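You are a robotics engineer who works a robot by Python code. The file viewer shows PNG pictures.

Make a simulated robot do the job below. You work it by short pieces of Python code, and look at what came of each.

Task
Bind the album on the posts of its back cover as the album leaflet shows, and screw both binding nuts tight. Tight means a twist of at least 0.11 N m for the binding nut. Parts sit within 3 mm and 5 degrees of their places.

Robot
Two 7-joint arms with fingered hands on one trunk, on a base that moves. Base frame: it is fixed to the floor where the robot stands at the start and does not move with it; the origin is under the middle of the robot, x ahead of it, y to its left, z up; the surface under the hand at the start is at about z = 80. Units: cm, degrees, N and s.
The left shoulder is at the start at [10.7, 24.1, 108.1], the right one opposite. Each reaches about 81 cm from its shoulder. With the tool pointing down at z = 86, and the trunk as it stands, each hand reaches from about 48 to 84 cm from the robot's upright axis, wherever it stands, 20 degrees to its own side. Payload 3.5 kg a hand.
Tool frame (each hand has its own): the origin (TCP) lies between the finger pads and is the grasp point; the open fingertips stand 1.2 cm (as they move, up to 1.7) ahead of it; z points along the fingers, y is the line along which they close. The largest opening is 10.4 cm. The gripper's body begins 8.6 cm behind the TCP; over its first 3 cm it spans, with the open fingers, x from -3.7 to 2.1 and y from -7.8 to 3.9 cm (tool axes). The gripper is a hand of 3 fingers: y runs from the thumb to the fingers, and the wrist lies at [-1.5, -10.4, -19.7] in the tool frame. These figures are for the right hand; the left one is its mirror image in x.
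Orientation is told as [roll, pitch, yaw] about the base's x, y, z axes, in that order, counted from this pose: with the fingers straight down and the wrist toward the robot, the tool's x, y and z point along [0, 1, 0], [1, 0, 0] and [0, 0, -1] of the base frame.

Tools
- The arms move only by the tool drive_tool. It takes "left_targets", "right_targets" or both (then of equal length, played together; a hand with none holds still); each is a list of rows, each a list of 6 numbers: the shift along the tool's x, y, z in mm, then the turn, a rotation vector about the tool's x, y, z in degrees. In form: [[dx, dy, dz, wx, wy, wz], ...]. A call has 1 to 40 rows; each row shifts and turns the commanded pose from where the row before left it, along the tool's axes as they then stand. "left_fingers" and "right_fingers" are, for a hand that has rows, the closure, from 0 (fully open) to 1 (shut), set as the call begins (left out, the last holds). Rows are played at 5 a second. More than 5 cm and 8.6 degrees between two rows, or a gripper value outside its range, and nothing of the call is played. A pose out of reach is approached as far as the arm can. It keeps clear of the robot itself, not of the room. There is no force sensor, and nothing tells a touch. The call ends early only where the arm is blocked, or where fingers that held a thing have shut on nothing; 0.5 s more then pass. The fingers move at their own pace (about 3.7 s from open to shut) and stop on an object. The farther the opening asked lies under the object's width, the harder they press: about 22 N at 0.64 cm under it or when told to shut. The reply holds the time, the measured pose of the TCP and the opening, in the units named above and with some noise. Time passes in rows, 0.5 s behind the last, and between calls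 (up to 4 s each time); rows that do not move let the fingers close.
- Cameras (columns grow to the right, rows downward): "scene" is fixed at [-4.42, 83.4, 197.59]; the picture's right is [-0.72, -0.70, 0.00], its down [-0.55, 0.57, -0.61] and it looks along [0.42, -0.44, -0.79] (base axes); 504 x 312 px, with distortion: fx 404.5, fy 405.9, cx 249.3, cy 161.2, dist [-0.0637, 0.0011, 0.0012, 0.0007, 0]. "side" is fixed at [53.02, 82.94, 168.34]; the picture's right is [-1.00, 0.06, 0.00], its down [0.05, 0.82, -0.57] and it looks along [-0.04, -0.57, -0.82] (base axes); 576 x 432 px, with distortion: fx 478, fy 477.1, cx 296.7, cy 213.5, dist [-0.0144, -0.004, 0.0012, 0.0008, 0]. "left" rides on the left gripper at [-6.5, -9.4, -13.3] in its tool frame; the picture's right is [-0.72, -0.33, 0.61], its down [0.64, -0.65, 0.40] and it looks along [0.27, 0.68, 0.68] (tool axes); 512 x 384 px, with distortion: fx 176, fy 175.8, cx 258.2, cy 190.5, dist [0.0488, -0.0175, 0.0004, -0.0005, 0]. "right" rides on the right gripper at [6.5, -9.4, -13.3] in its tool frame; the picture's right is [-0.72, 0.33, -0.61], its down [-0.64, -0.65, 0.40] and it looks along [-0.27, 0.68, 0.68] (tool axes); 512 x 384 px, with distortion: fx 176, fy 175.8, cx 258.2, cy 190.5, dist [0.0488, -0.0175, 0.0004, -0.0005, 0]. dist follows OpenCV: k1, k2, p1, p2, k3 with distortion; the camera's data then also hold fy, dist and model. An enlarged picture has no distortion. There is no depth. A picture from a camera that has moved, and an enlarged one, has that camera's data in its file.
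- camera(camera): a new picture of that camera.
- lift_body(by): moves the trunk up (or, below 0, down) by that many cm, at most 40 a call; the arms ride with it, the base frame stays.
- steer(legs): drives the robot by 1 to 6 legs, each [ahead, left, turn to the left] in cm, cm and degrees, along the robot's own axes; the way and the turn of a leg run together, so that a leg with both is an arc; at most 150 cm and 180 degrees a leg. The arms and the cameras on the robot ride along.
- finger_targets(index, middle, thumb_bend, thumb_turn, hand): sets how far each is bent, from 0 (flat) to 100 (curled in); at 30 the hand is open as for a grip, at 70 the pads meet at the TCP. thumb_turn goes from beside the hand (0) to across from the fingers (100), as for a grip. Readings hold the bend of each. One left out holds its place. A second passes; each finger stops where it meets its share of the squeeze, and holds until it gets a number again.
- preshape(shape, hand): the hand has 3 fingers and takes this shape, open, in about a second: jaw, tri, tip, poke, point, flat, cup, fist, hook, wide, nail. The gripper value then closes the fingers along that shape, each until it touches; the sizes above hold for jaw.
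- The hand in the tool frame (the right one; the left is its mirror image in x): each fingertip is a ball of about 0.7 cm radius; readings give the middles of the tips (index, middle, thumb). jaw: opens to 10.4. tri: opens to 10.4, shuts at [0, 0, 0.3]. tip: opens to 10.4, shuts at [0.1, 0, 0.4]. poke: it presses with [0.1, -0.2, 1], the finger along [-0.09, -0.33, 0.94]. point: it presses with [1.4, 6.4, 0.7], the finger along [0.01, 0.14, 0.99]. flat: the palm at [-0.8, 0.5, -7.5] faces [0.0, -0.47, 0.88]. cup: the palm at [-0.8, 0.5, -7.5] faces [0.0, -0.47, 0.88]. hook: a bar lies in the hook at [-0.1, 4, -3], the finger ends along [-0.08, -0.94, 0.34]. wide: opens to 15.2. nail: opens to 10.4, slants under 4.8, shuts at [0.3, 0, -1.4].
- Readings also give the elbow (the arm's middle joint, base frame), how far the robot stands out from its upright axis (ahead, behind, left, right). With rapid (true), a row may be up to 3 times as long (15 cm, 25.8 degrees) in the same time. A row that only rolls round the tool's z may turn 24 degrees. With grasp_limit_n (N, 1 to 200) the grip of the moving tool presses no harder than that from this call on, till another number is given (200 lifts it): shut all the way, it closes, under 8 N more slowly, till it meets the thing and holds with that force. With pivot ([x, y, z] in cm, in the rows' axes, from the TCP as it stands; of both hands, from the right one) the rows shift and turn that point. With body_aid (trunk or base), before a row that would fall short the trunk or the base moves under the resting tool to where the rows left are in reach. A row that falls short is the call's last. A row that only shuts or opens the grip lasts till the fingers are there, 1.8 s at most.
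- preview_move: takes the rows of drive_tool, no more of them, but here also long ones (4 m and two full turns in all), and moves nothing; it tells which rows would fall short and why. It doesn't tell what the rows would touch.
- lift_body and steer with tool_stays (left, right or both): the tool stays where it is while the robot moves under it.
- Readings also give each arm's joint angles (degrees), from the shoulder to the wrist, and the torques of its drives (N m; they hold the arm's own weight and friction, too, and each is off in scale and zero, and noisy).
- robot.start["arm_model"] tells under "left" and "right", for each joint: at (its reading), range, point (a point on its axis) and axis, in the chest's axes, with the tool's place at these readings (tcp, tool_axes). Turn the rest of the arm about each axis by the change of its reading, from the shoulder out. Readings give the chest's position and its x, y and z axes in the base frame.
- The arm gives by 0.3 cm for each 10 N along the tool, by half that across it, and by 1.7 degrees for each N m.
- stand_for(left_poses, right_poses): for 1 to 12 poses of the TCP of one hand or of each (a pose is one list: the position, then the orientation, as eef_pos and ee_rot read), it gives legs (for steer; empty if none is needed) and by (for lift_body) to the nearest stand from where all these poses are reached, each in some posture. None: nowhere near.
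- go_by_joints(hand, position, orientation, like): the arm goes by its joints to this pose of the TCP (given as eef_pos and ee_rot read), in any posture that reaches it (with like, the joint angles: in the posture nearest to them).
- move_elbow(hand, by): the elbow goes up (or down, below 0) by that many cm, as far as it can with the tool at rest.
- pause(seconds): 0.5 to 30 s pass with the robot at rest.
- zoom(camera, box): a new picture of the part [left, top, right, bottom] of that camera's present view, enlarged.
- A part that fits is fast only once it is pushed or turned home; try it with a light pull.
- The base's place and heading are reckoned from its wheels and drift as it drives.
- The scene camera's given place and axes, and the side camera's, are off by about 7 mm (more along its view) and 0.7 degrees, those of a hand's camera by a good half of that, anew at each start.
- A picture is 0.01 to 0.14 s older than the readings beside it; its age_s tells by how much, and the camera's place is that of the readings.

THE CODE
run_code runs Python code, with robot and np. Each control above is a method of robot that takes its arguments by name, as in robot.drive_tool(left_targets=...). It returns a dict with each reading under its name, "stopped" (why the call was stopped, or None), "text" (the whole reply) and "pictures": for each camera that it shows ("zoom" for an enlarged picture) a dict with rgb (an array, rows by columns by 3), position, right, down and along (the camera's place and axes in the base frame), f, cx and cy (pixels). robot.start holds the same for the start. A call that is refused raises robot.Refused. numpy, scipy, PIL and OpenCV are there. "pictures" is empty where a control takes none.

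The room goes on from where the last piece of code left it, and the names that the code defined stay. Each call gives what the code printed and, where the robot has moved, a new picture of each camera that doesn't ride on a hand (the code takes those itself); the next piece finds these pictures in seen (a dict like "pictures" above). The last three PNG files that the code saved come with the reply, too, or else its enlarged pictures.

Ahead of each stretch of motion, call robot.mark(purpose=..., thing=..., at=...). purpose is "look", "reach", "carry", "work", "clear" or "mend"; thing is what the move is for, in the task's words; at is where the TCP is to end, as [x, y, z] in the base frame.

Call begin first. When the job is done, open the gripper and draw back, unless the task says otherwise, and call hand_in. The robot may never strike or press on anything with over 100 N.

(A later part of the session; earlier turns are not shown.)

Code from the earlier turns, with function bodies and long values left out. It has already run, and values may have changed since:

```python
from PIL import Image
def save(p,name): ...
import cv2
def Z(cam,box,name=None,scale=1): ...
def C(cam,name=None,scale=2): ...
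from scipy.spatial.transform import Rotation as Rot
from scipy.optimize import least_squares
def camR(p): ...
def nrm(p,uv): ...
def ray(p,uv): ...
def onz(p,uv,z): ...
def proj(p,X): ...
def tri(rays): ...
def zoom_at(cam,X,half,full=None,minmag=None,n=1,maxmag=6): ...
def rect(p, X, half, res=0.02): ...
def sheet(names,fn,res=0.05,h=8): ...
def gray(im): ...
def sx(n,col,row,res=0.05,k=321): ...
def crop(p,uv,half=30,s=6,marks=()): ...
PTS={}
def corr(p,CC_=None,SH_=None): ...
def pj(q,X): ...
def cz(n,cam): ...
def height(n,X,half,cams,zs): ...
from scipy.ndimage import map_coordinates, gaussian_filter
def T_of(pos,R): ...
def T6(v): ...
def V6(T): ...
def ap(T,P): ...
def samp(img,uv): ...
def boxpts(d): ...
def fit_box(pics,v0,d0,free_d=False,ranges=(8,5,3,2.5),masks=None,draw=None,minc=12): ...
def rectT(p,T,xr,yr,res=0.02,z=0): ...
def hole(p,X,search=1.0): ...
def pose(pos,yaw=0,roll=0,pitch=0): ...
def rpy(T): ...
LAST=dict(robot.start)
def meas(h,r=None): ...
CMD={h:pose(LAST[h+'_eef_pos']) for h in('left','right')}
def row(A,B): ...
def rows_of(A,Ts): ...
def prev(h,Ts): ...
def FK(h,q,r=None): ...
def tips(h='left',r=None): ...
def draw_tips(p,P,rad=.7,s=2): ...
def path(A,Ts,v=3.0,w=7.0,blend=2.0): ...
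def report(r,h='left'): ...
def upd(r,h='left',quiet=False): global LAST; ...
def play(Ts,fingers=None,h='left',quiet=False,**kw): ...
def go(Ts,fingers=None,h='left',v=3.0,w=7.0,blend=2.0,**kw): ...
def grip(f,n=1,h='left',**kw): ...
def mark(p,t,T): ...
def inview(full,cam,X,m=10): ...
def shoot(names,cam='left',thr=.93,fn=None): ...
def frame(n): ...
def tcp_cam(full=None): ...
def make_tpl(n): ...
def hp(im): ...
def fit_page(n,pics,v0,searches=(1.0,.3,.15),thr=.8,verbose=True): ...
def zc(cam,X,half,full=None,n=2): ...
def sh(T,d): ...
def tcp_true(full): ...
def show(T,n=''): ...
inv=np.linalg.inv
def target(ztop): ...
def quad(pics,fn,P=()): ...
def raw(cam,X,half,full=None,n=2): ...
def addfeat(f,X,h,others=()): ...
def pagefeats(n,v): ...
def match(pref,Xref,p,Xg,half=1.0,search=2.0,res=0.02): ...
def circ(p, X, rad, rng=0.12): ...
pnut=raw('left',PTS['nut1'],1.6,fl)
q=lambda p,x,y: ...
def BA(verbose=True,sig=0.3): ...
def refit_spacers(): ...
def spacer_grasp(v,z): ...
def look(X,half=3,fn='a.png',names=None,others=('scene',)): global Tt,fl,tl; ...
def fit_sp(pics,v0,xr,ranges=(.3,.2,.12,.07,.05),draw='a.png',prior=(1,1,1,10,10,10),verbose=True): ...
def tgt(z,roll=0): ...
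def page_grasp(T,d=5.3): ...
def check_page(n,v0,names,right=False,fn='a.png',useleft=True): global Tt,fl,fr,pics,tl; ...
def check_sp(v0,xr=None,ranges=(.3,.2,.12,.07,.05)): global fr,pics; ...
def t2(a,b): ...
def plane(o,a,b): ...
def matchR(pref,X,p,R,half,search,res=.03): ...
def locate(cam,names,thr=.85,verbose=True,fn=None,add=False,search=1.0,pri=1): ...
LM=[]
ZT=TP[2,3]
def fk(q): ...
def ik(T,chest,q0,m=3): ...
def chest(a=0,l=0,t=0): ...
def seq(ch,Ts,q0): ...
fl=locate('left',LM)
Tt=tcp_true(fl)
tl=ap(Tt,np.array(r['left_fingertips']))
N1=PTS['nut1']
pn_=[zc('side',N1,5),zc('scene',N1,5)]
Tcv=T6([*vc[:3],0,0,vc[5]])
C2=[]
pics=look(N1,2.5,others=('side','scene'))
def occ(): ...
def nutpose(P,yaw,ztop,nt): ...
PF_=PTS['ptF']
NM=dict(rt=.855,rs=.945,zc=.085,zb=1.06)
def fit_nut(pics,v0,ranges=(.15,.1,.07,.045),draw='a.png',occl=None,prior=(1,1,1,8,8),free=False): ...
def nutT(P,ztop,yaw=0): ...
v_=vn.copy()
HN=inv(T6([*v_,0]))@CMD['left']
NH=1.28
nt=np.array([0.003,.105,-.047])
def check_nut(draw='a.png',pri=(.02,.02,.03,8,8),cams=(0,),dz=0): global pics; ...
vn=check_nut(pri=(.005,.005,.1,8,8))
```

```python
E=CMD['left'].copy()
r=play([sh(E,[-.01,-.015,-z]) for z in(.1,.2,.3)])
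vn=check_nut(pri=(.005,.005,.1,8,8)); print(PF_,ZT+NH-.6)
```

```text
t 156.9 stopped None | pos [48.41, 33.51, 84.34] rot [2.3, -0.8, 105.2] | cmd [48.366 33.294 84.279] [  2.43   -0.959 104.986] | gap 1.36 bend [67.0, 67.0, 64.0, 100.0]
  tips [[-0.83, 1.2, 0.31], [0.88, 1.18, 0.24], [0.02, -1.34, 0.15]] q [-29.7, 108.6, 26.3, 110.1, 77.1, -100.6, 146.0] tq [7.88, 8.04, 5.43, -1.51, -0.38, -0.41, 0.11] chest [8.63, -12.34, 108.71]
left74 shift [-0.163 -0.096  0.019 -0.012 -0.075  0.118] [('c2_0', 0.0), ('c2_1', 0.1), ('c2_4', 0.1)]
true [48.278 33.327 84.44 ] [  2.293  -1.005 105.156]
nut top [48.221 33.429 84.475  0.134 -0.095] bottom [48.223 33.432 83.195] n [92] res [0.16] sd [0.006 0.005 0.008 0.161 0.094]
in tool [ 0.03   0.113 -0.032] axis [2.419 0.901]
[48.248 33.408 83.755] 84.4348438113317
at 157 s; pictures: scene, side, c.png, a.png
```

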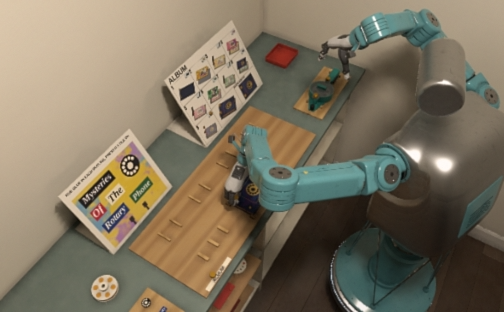

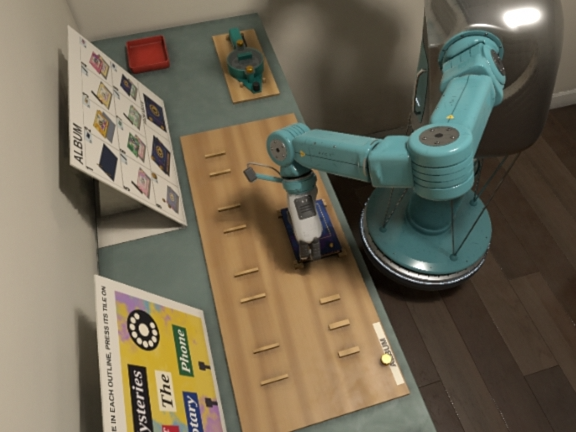

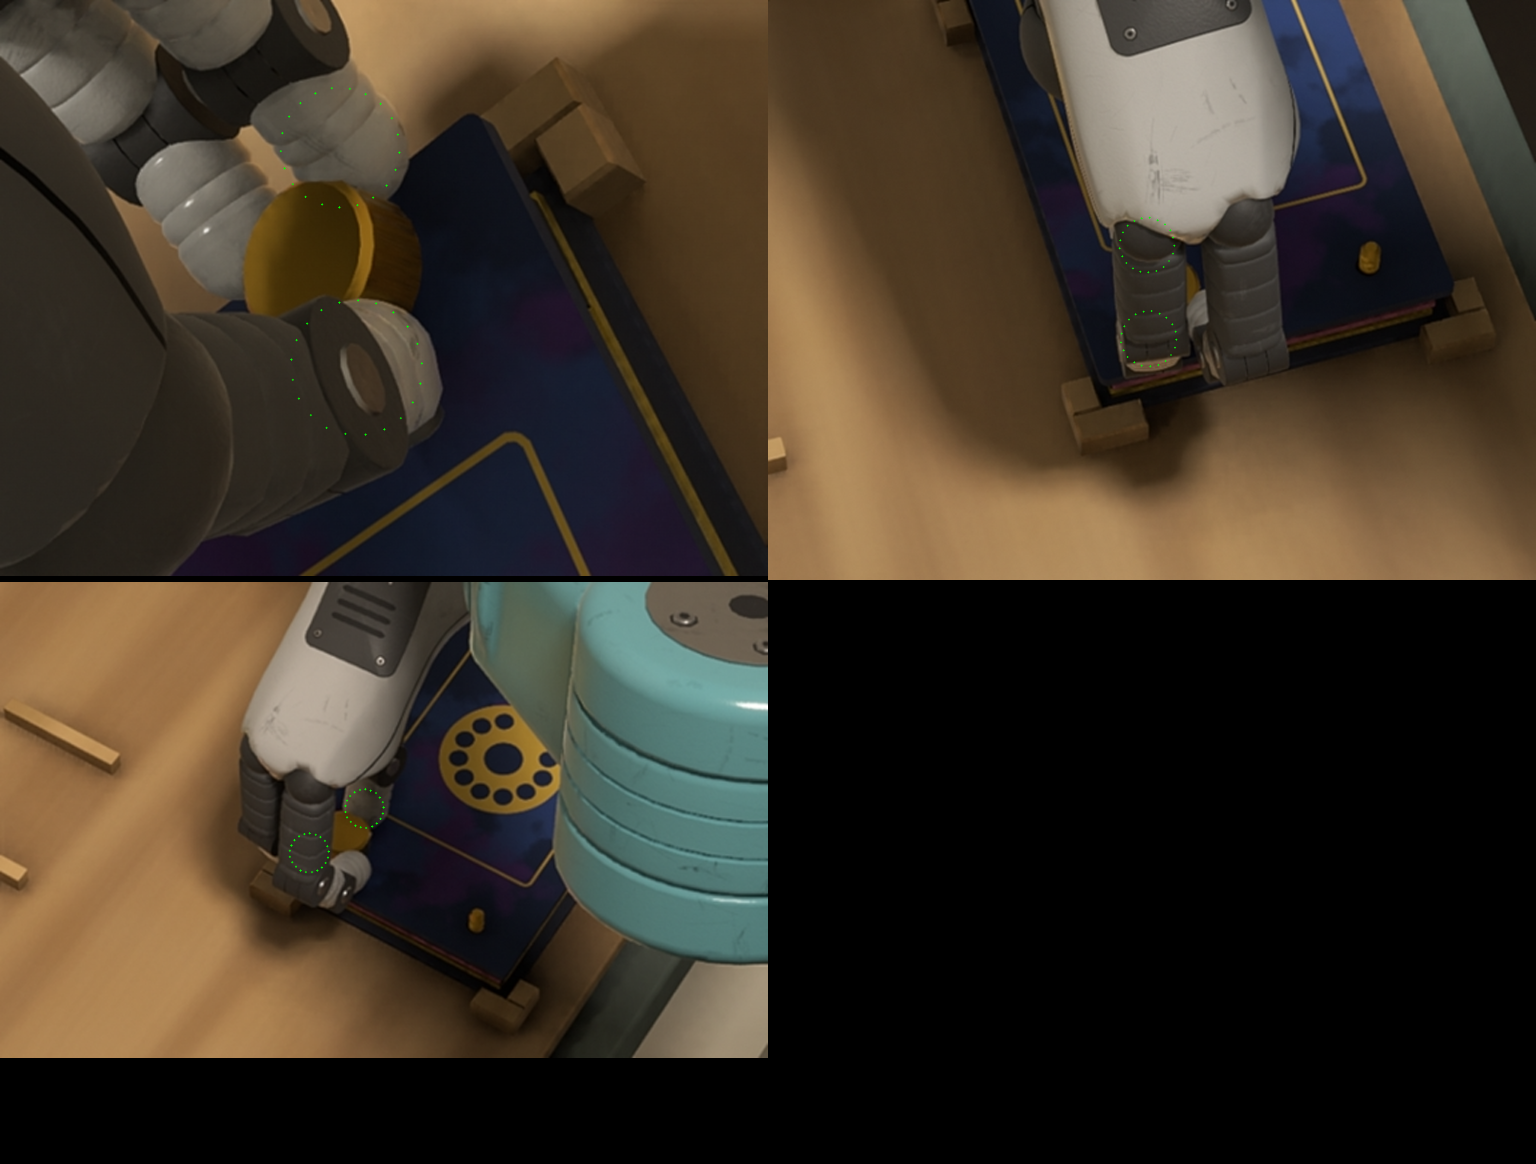

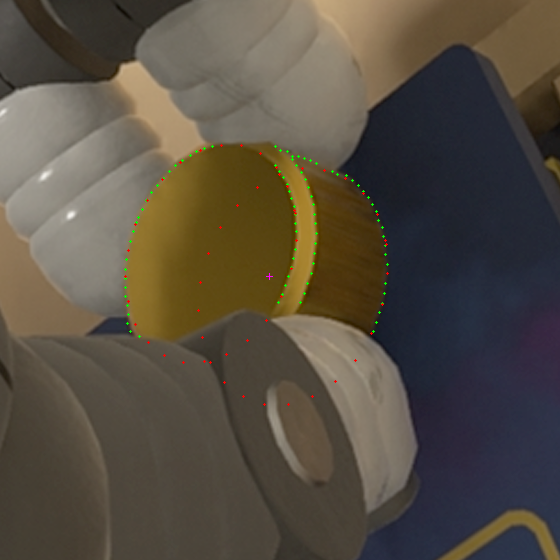

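```python
def screw(ang,dz,w=8.0,dxy=(0,0),**kw):
    A=CMD['left'].copy(); c=ap(A,nt+[0,0,.3]); n=1
    while True:
        pf=np.minimum(1,np.minimum(np.arange(1,n+1),np.arange(n,0,-1))/2.)
        if pf.sum()*w>=abs(ang): break
        n+=1
    u=np.cumsum(pf)/pf.sum()
    return play([T6([*(c+np.array([*dxy,-dz])*x),0,0,-ang*x])@T6([*-c,0,0,0])@A for x in u],**kw)
mark('work','binding nut',sh(CMD['left'],[0,0,-.3]))
r=screw(90,.25); print([l for l in r['text'].split('\n') if 'allow' in l])
vn=check_nut(pri=(.01,.01,.1,8,8)); print(PF_)
```

```text
t 159.9 stopped None | pos [48.19, 33.53, 84.34] rot [2.4, -1.5, 15.0] | cmd [48.223 33.354 84.029] [ 2.43  -0.959 14.986] | gap 1.22 bend [67.0, 66.0, 65.0, 100.0]
  tips [[-0.77, 1.15, 0.38], [0.79, 1.12, 0.44], [0.09, -1.36, 0.18]] q [-26.0, 57.9, 49.3, 127.4, 48.9, -77.4, 34.6] tq [1.11, 7.45, 4.73, 1.1, 0.07, 0.42, 0.0] chest [8.61, -12.35, 108.71]
["left joints allow a turn about the tool's z of: [210.0, -170.0]"]
left75 shift [ 0.045 -0.016 -0.031  0.368  0.305  0.129] [('L11', 0.7), ('c2_0', 0.2), ('c2_1', 0.6), ('c2_3', 0.8), ('c2_4', 1.5)]
true [48.245 33.39  84.275] [ 2.813 -1.352 14.942]
nut top [48.354 33.483 84.279  0.744  0.026] bottom [48.354 33.5   82.999] n [83] res [0.15] sd [0.008 0.009 0.014 0.113 0.188]
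in tool [0.062 0.13  0.002] axis [2.086 1.185]
[48.248 33.408 83.755]
at 160 s; pictures: scene, side, c.png, a.png
```

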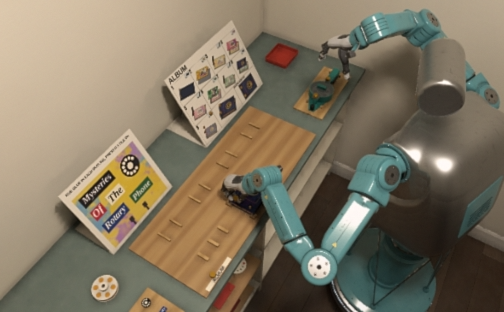

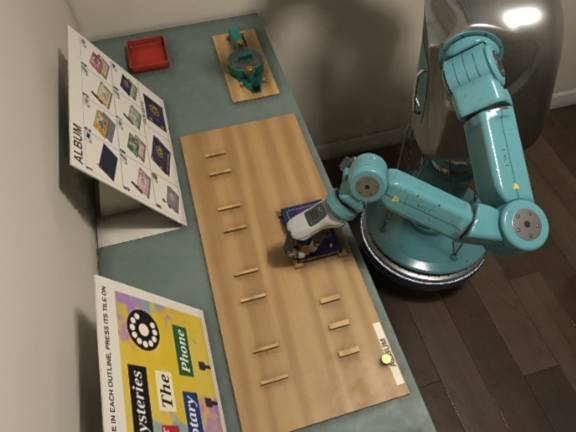

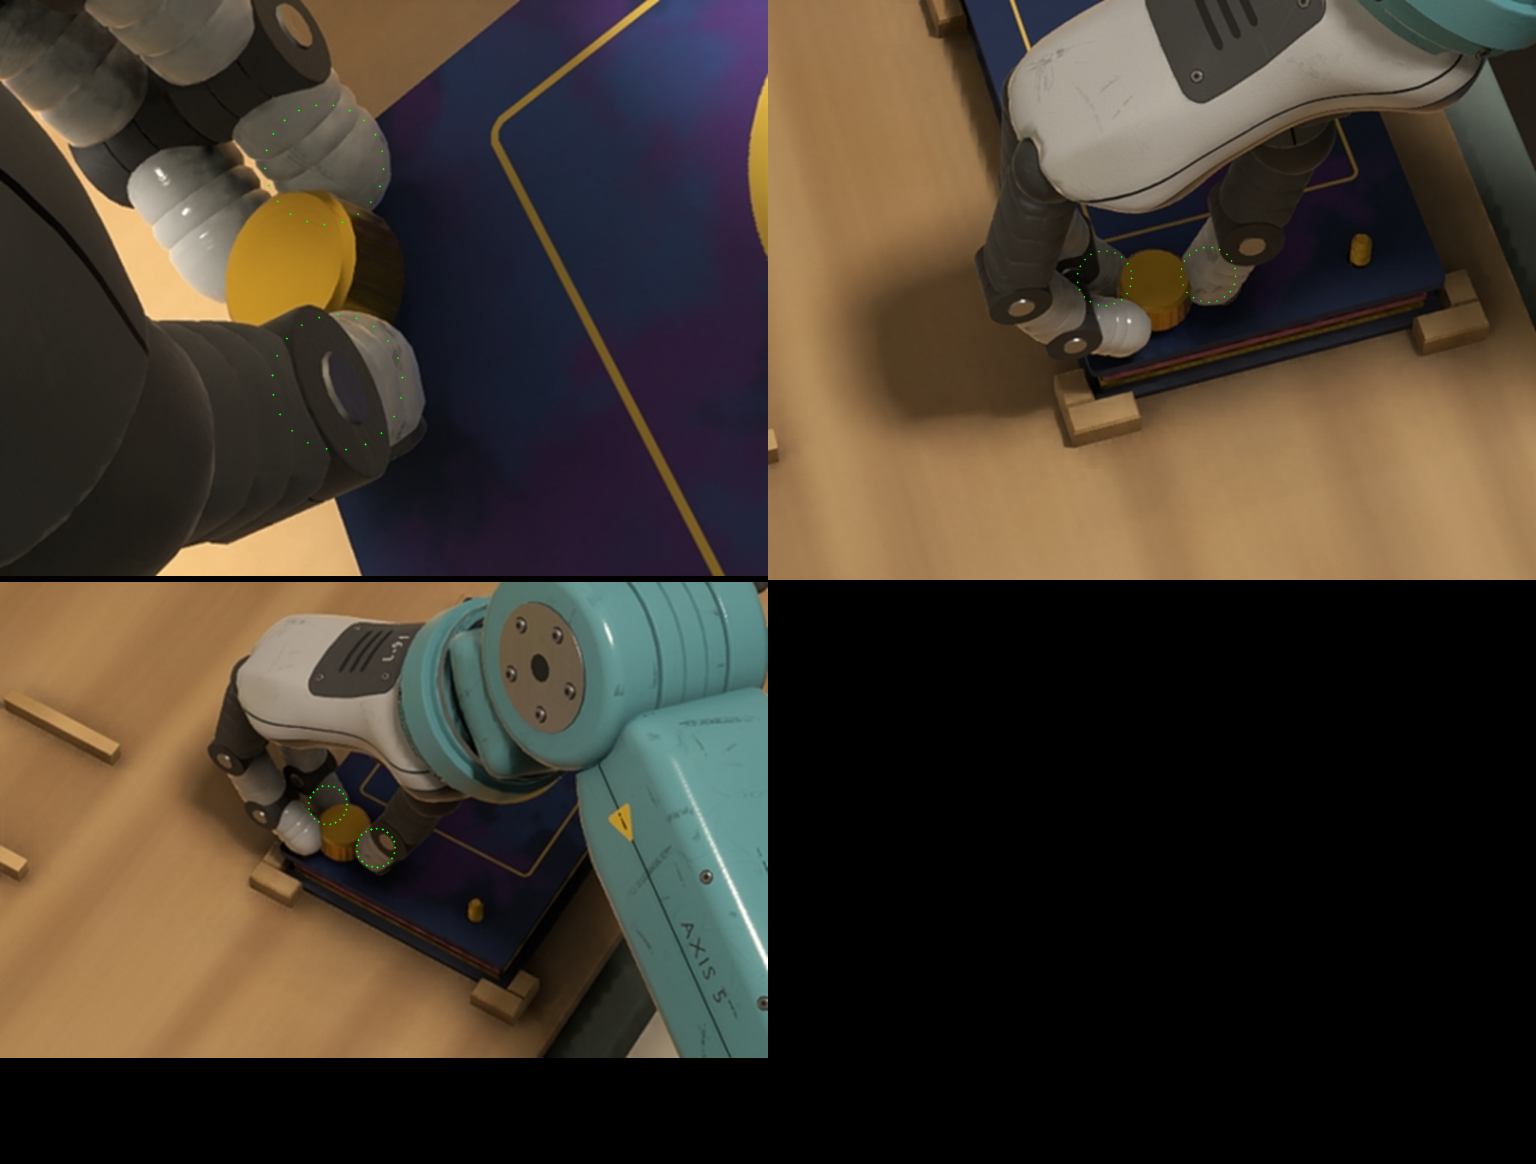

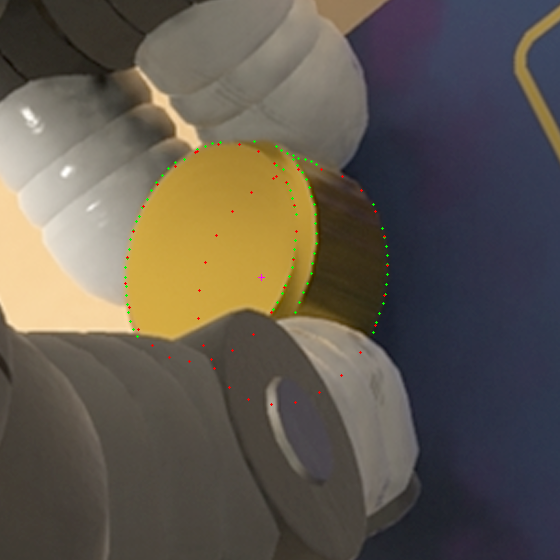

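```python
def nut_fixed(P,z=84.35,oc=True,draw='a.png'):
    ps_=[zc('side',P,2.6,n=3),zc('scene',P,2.6,n=3)]
    return fit_nut(ps_,[P[0],P[1],z,0,0],occl=occ() if oc else None,prior=(.05,.05,.3,.3,.3),draw=draw)
def cover_fixed():
    g=ap(tgt(82.85),[0,-4.5,0]); return fit_page('cover',[zc('side',g,7),zc('scene',g,7)],V6(Tcv),searches=(.4,.15))
nut_fixed(PF_); cover_fixed(); print(V6(Tcv))
p=[zc('side',PTS['ptN'],2,n=3),zc('scene',PTS['ptN'],2,n=3)]
Image.fromarray(np.hstack([crop(x,pj(x,PTS['ptN']),20,12,[pj(x,PTS['ptN'])]) for x in p])).save('b.png')
```

```text
nut top [48.281 33.419 84.506 -0.089 -0.112] bottom [48.284 33.417 83.226] n [45, 53] res [0.47, 1.08] sd [0.005 0.013 0.02  0.312 0.309]
cover pose [45.608 32.788 82.833 -0.101 -0.334 12.838] n [3, 4] med res 0.08
[45.55  32.786 82.85   0.     0.    13.021]
at 160 s; pictures: a.png, b.png
```

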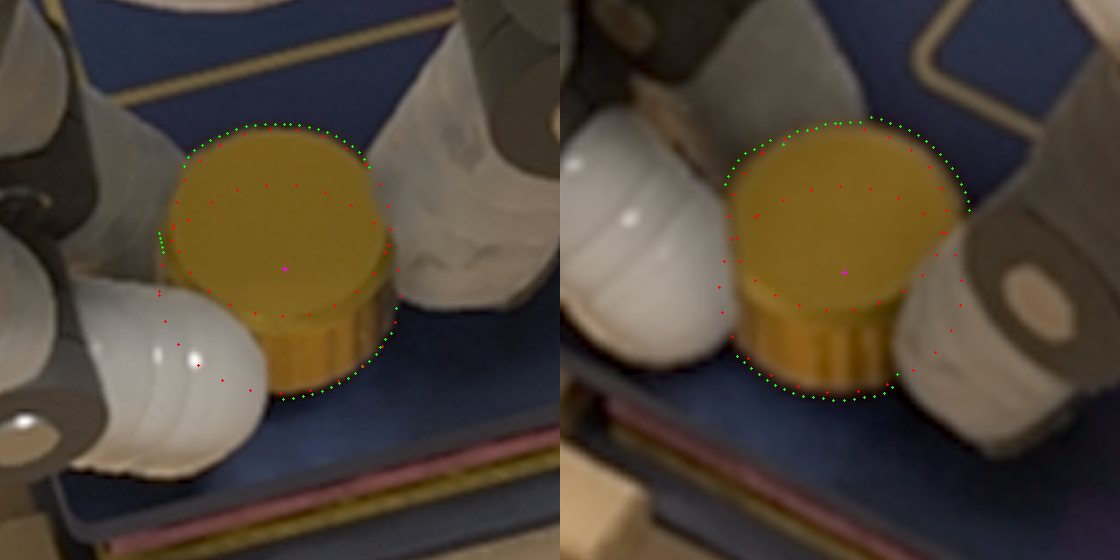

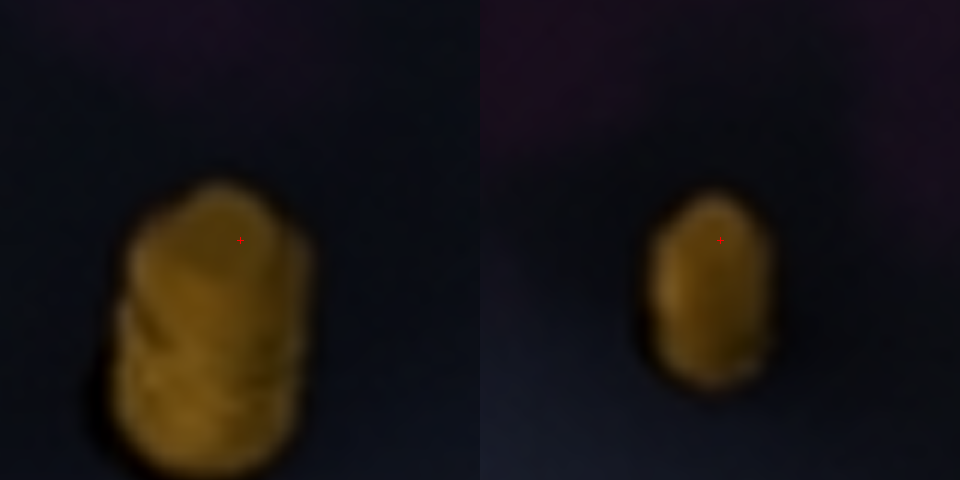

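```python
LF=LM+['lab']
def status(P,fn='c.png'):
    global fl,Tt,tl,pics
    fl=locate('left',LM+C2+['lab'],verbose=False); Tt=tcp_true(fl); show(Tt,'true'); tl=ap(Tt,np.array(LAST['left_fingertips']))
    h=Z('left',[222,190,322,265]); h['cam']='left'; h['shot']=fl['shot']; HAND.append(h)
    pics=[corr(h),zc('side',P,2.6),zc('scene',P,2.6)]; quad(pics,fn)
    print([l for l in LAST['text'].split('\n') if 'allow' in l])
HAND=[]
status(PF_)
r=screw(88,.03,dxy=(-.03,0))
status(PF_); vn=fit_nut(pics,[PF_[0]+.03,PF_[1],84.4,0,0],occl=occ(),prior=(.05,.05,.3,1,1))
```

```text
true [48.245 33.39  84.275] [ 2.817 -1.351 14.943]
["left joints allow a turn about the tool's z of: [210.0, -170.0]"]
t 162.9 stopped None | pos [48.29, 33.6, 84.28] rot [2.7, -1.3, -72.9] | cmd [48.25  33.496 83.999] [  2.43   -0.959 -73.014] | gap 1.19 bend [67.0, 67.0, 65.0, 100.0]
  tips [[-0.77, 1.15, 0.38], [0.79, 1.12, 0.44], [-0.05, -1.44, 0.33]] q [-19.9, 74.4, 41.0, 88.4, 113.2, -83.0, -76.2] tq [4.14, 9.78, 5.2, 0.69, 0.45, 0.08, 0.03] chest [8.62, -12.34, 108.71]
true [48.316 33.355 84.238] [  2.707  -1.381 -72.948]
["left joints allow a turn about the tool's z of: [110.0, -260.0]"]
nut top [48.244 33.386 84.421  0.488  0.475] bottom [48.233 33.397 83.141] n [69, 0, 0] res [0.18] sd [0.018 0.014 0.025 0.226 0.178]
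at 163 s; pictures: scene, side, c.png, a.png
```

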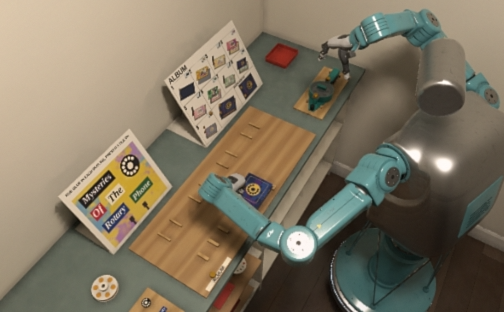

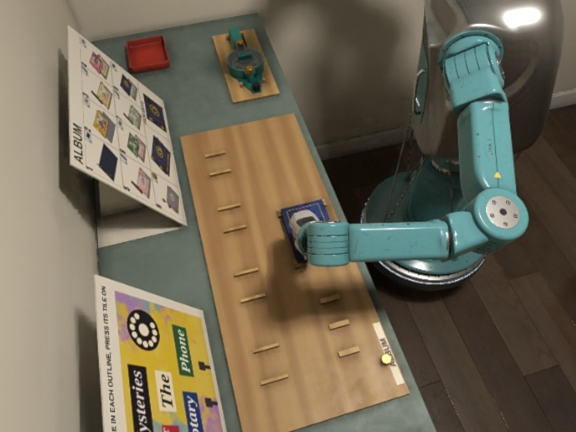

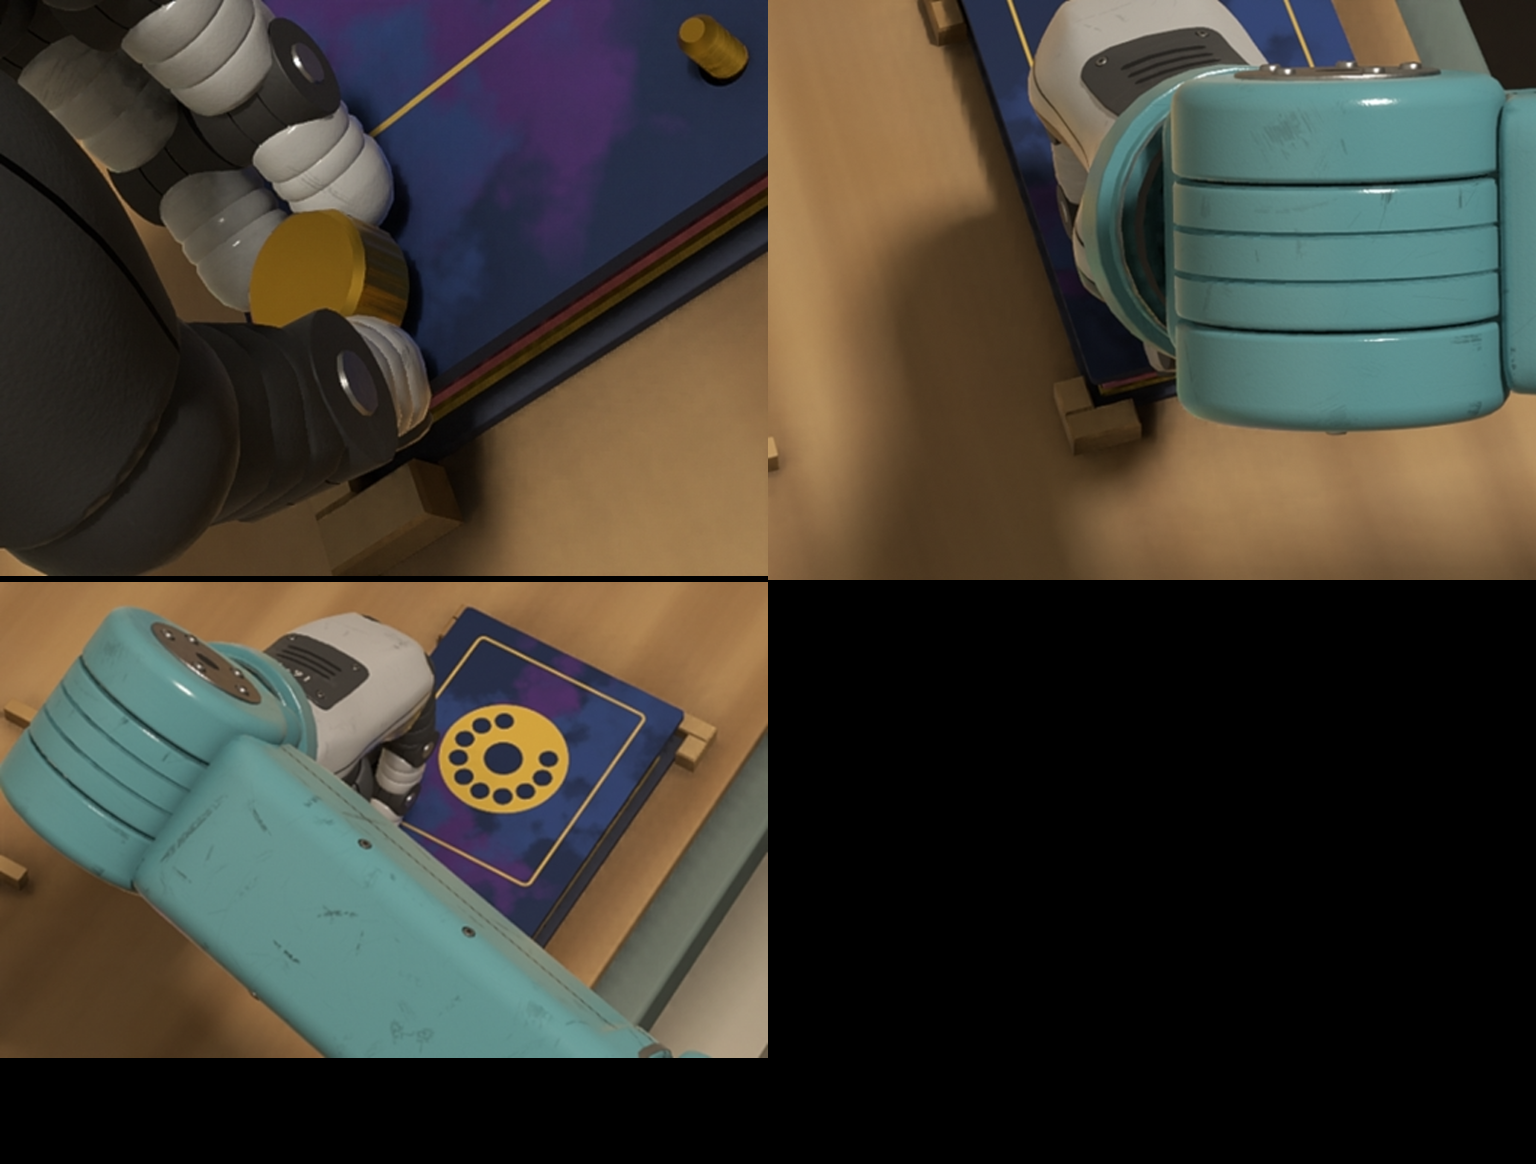

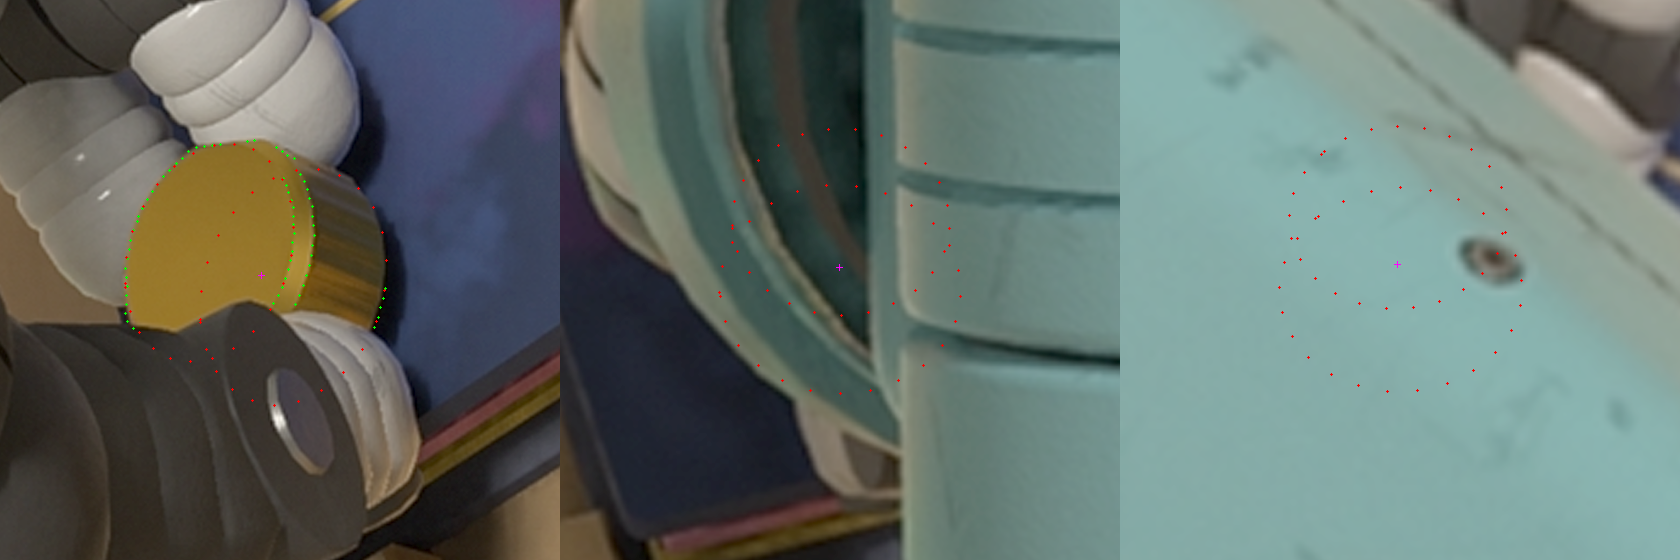

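```python
r=screw(88,.02,dxy=(0,0))
status(PF_); vn=fit_nut(pics,[PF_[0]+.03,PF_[1],84.38,0,0],occl=occ(),prior=(.05,.05,.3,1,1)); print(ap(inv(Tt),vn[:3]))
```

```text
t 165.6 stopped None | pos [48.42, 33.34, 84.3] rot [2.6, -0.9, -160.9] | cmd [48.394 33.444 83.979] [   2.43    -0.959 -161.014] | gap 1.19 bend [66.0, 68.0, 65.0, 100.0]
  tips [[-0.98, 1.2, 0.42], [0.93, 1.1, 0.26], [-0.12, -1.29, 0.28]] q [-42.9, 117.0, 26.6, 68.8, 132.4, -101.1, -162.1] tq [10.32, 6.19, 5.01, -2.12, 0.74, -0.15, -0.16] chest [8.64, -12.3, 108.73]
true [48.462 33.237 84.293] [   2.671   -1.016 -160.93 ]
["left joints allow a turn about the tool's z of: [20.0, -350.0]"]
nut top [48.354 33.313 84.433  0.766  0.235] bottom [48.348 33.33  83.154] n [86, 35, 54] res [0.23, 1.25, 0.24] sd [0.003 0.004 0.005 0.119 0.22 ]
[-0.101  0.08  -0.144]
at 166 s; pictures: scene, side, c.png, a.png
```

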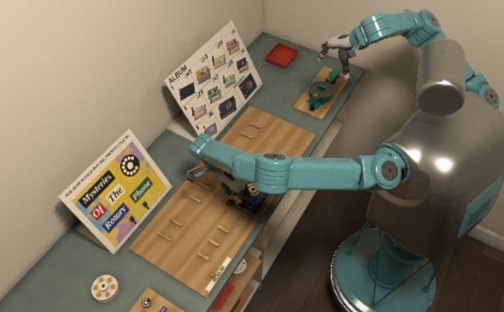

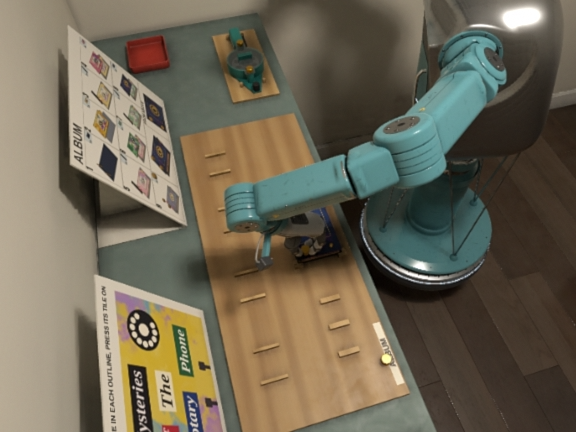

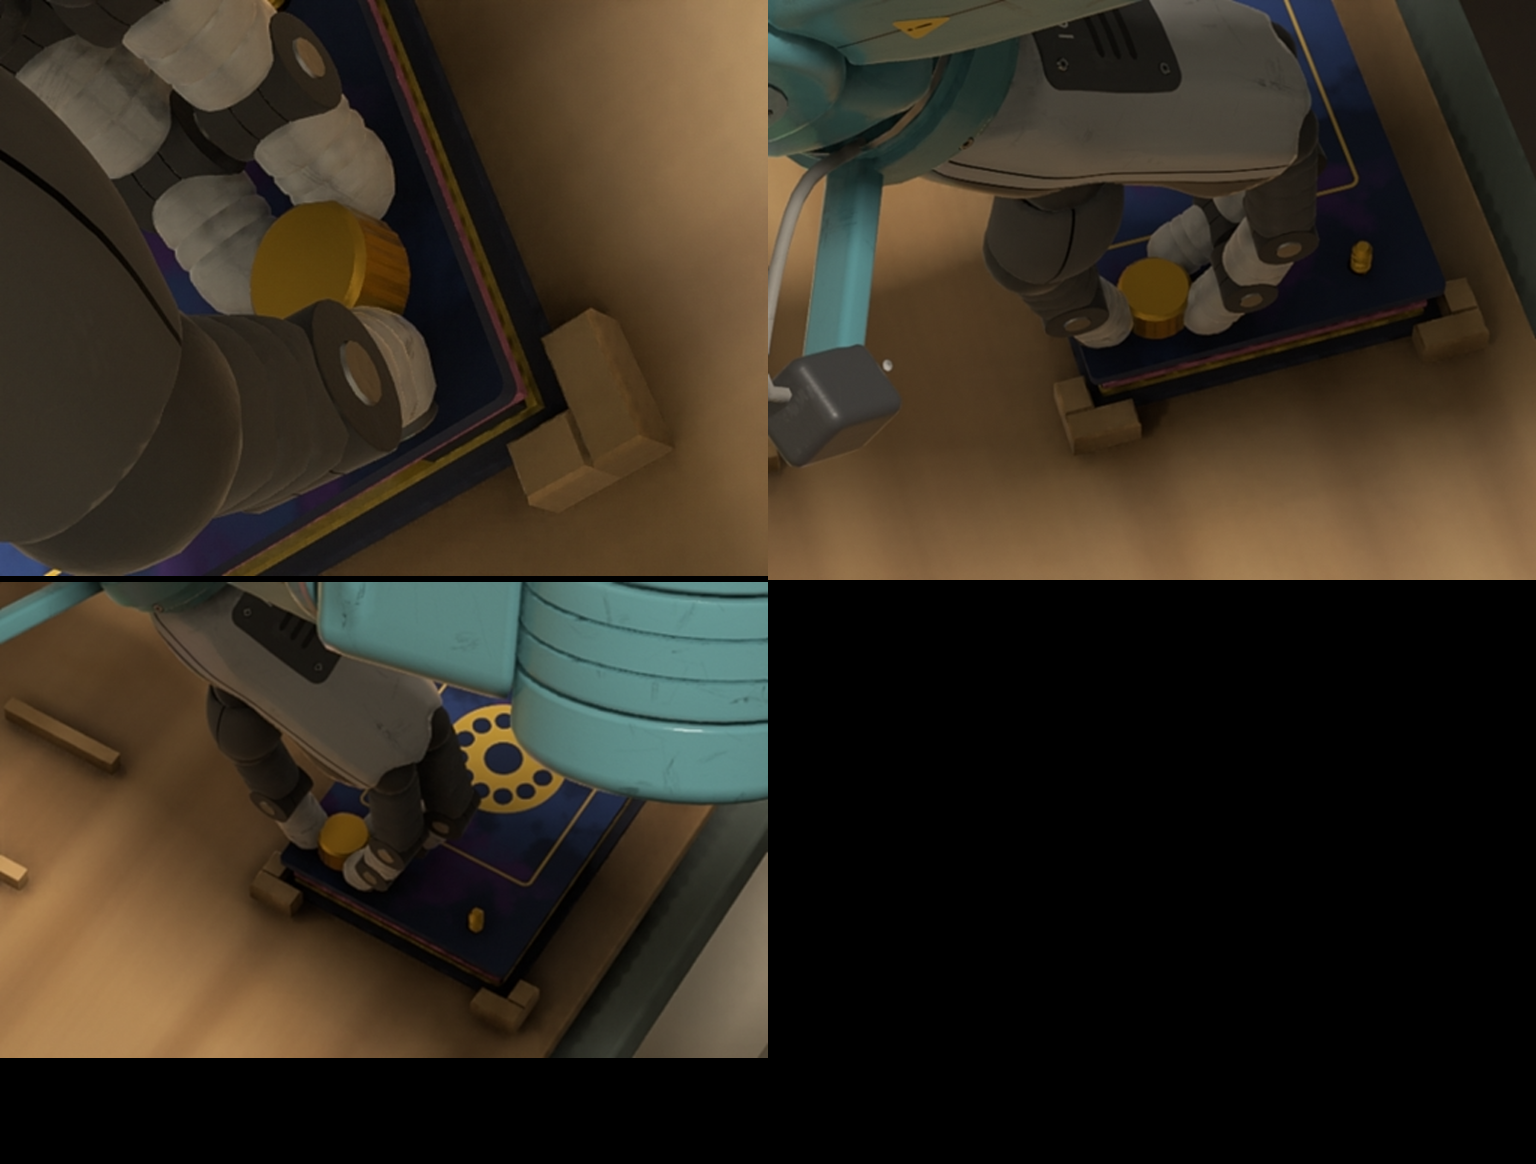

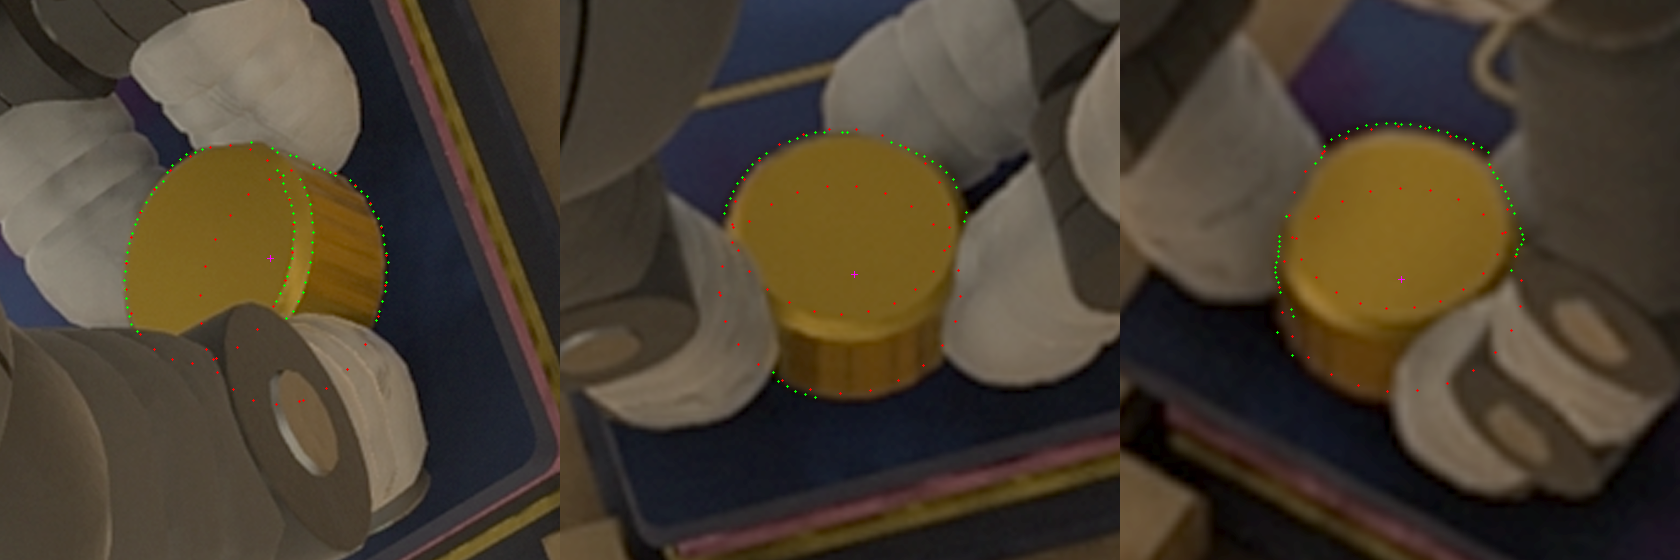

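```python
nut_fixed(PF_+[.05,-.03,0],84.35)
def unwrap(p,v,yaw,a0,a1):
    A=np.radians(np.arange(a0,a1,.25)+yaw); z=np.arange(.0,1.1,.012); T=T6([*v[:5],0])
    P=np.stack([.95*np.cos(A)[None]+0*z[:,None],.95*np.sin(A)[None]+0*z[:,None],-z[:,None]+0*A[None]],-1); uv=pj(p,ap(T,P)).astype(np.float32)
    return cv2.remap(p['rgb'].astype(np.uint8),uv[...,0],uv[...,1],cv2.INTER_CUBIC)
def strip(im):
    g_=np.log(im.astype(float).sum(2)+20); g_=gaussian_filter(g_,(8,1))-gaussian_filter(g_,(8,25)); g_=np.clip(128+g_/g_[20:-15].std()*45,0,255).astype(np.uint8); return np.vstack([im,np.dstack([g_]*3)])
out=[]
for h in HAND:
    p=corr(h); T_=tcp_true({**h}); v=fit_nut([p],[*ap(T_,[-.02,.1,-.12]),0,0],prior=(.05,.05,.05,2,2),draw=None,occl=ap(T_,ap(inv(Tt),occ())))
    out.append(strip(unwrap(p,v,rpy(T_)[2],-170,-50)))
Image.fromarray(cv2.resize(np.vstack(out),None,fx=2,fy=2)).save('b.png')
```

```text
nut top [48.296 33.402 84.4    0.211 -0.221] bottom [48.301 33.406 83.12 ] n [55, 71] res [0.36, 0.7] sd [0.006 0.009 0.015 0.379 0.392]
nut top [48.374 33.523 84.23   1.113  0.975] bottom [48.352 33.548 82.951] n [77] res [0.24] sd [0.015 0.017 0.025 0.165 0.248]
nut top [48.28  33.36  84.372  0.32   0.31 ] bottom [48.274 33.367 83.092] n [64] res [0.16] sd [0.021 0.017 0.029 0.229 0.2  ]
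nut top [48.359 33.31  84.434  0.751  0.372] bottom [48.35  33.327 83.154] n [88] res [0.26] sd [0.01  0.013 0.018 0.128 0.228]
at 166 s; pictures: a.png, b.png
```

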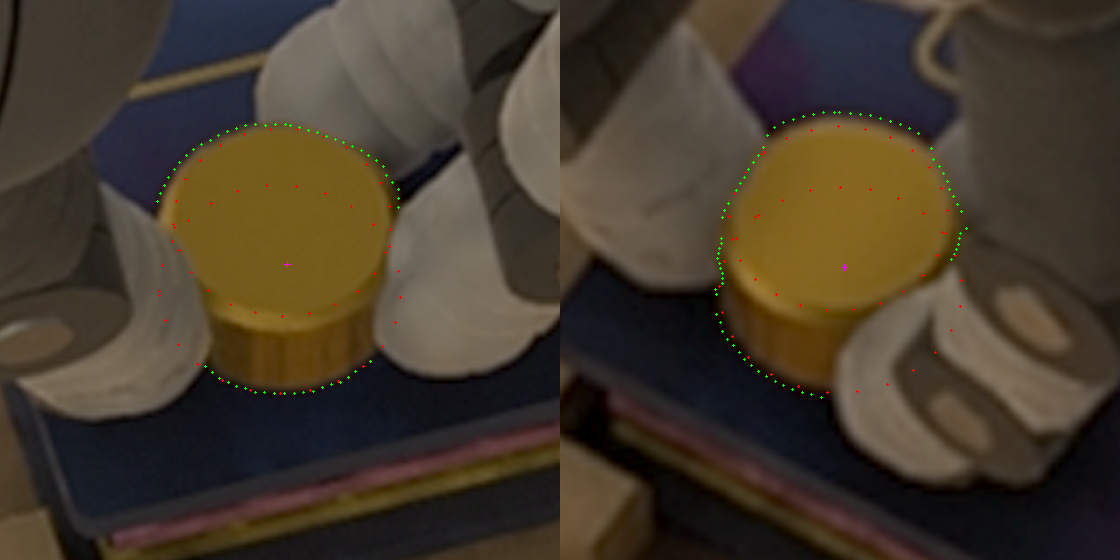

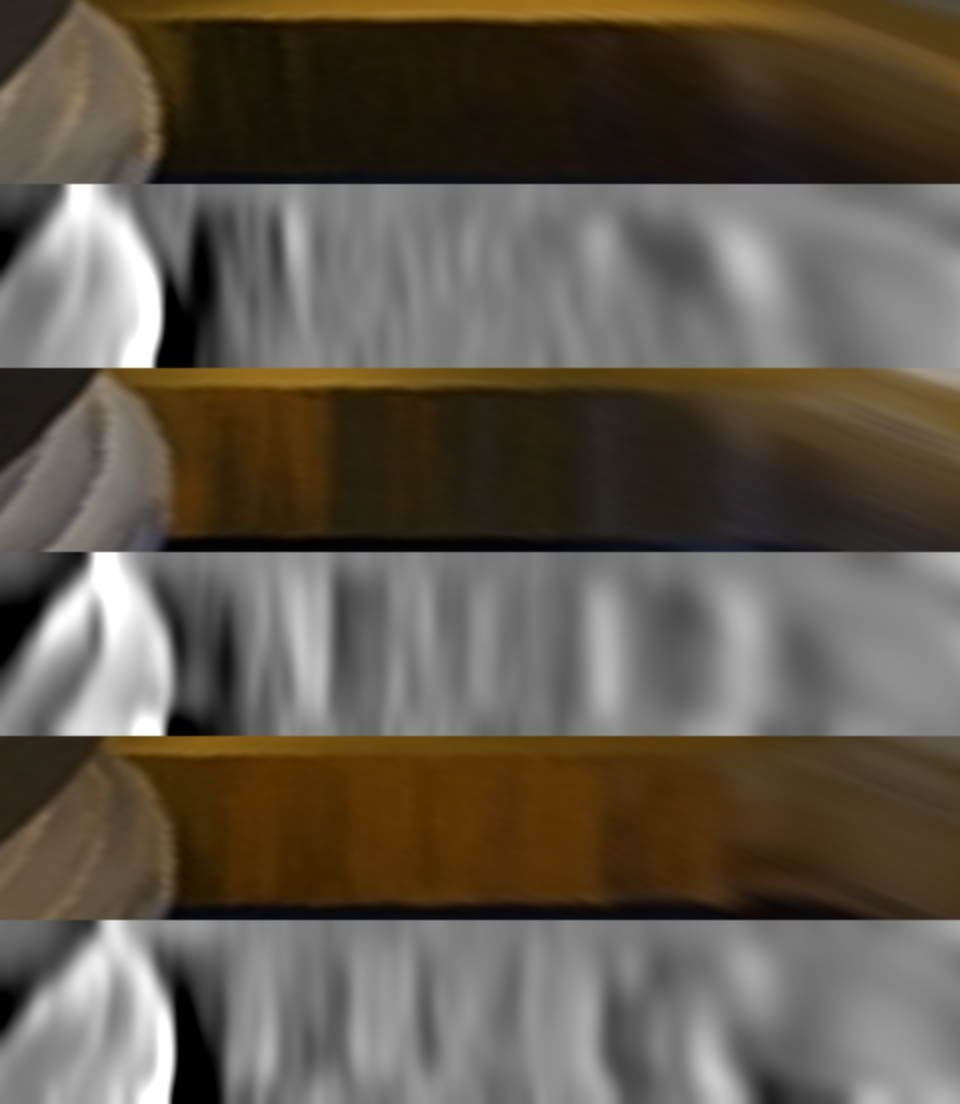

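```python
def rolls(A,ang,w):
    n=1
    while True:
        pf=np.minimum(1,np.minimum(np.arange(1,n+1),np.arange(n,0,-1))/3.)
        if pf.sum()*w>=abs(ang): break
        n+=1
    return [A@T6([0,0,0,0,0,ang*x]) for x in np.cumsum(pf)/pf.sum()]
def row(A,B):
    D=np.linalg.inv(A)@B; return [0.0 if abs(x)<1e-7 else float(x) for x in np.r_[D[:3,3]*10,Rot.from_matrix(D[:3,:3]).as_rotvec(degrees=True)]]
A=pose([48.29,33.45,84.3],-161)
r=play([sh(CMD['left'],[0,0,.15])]*3+[A]+rolls(A,-261,16),0.68)
status(PF_); vn=fit_nut(pics[:1],[48.29,33.40,84.38,0,0],occl=occ(),prior=(.05,.05,.01,1,1)); print(ap(inv(Tt),vn[:3]))
```

```text
t 170.8 stopped None | pos [48.52, 33.53, 84.45] rot [-0.2, -0.1, 99.9] | cmd [48.29 33.45 84.3 ] [  0.   0. 100.] | gap 3.25 bend [57.0, 57.0, 58.0, 100.0]
  tips [[-0.8, 2.44, 0.38], [0.75, 2.39, 0.5], [-0.02, -2.46, 0.28]] q [-20.6, 108.3, 16.6, 114.4, 73.8, -96.3, 144.6] tq [7.3, 7.9, 5.42, -1.3, -0.46, -0.37, 0.03] chest [8.62, -12.45, 108.69]
true [48.302 33.412 84.498] [ -0.086  -0.232 100.019]
["left joints allow a turn about the tool's z of: [280.0, -90.0]"]
nut top [48.205 33.423 84.308 -0.06   0.005] bottom [48.205 33.422 83.028] n [149] res [0.21] sd [0.009 0.008 0.015 0.127 0.125]
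[0.094 0.027 0.191]
at 171 s; pictures: scene, side, c.png, a.png
```

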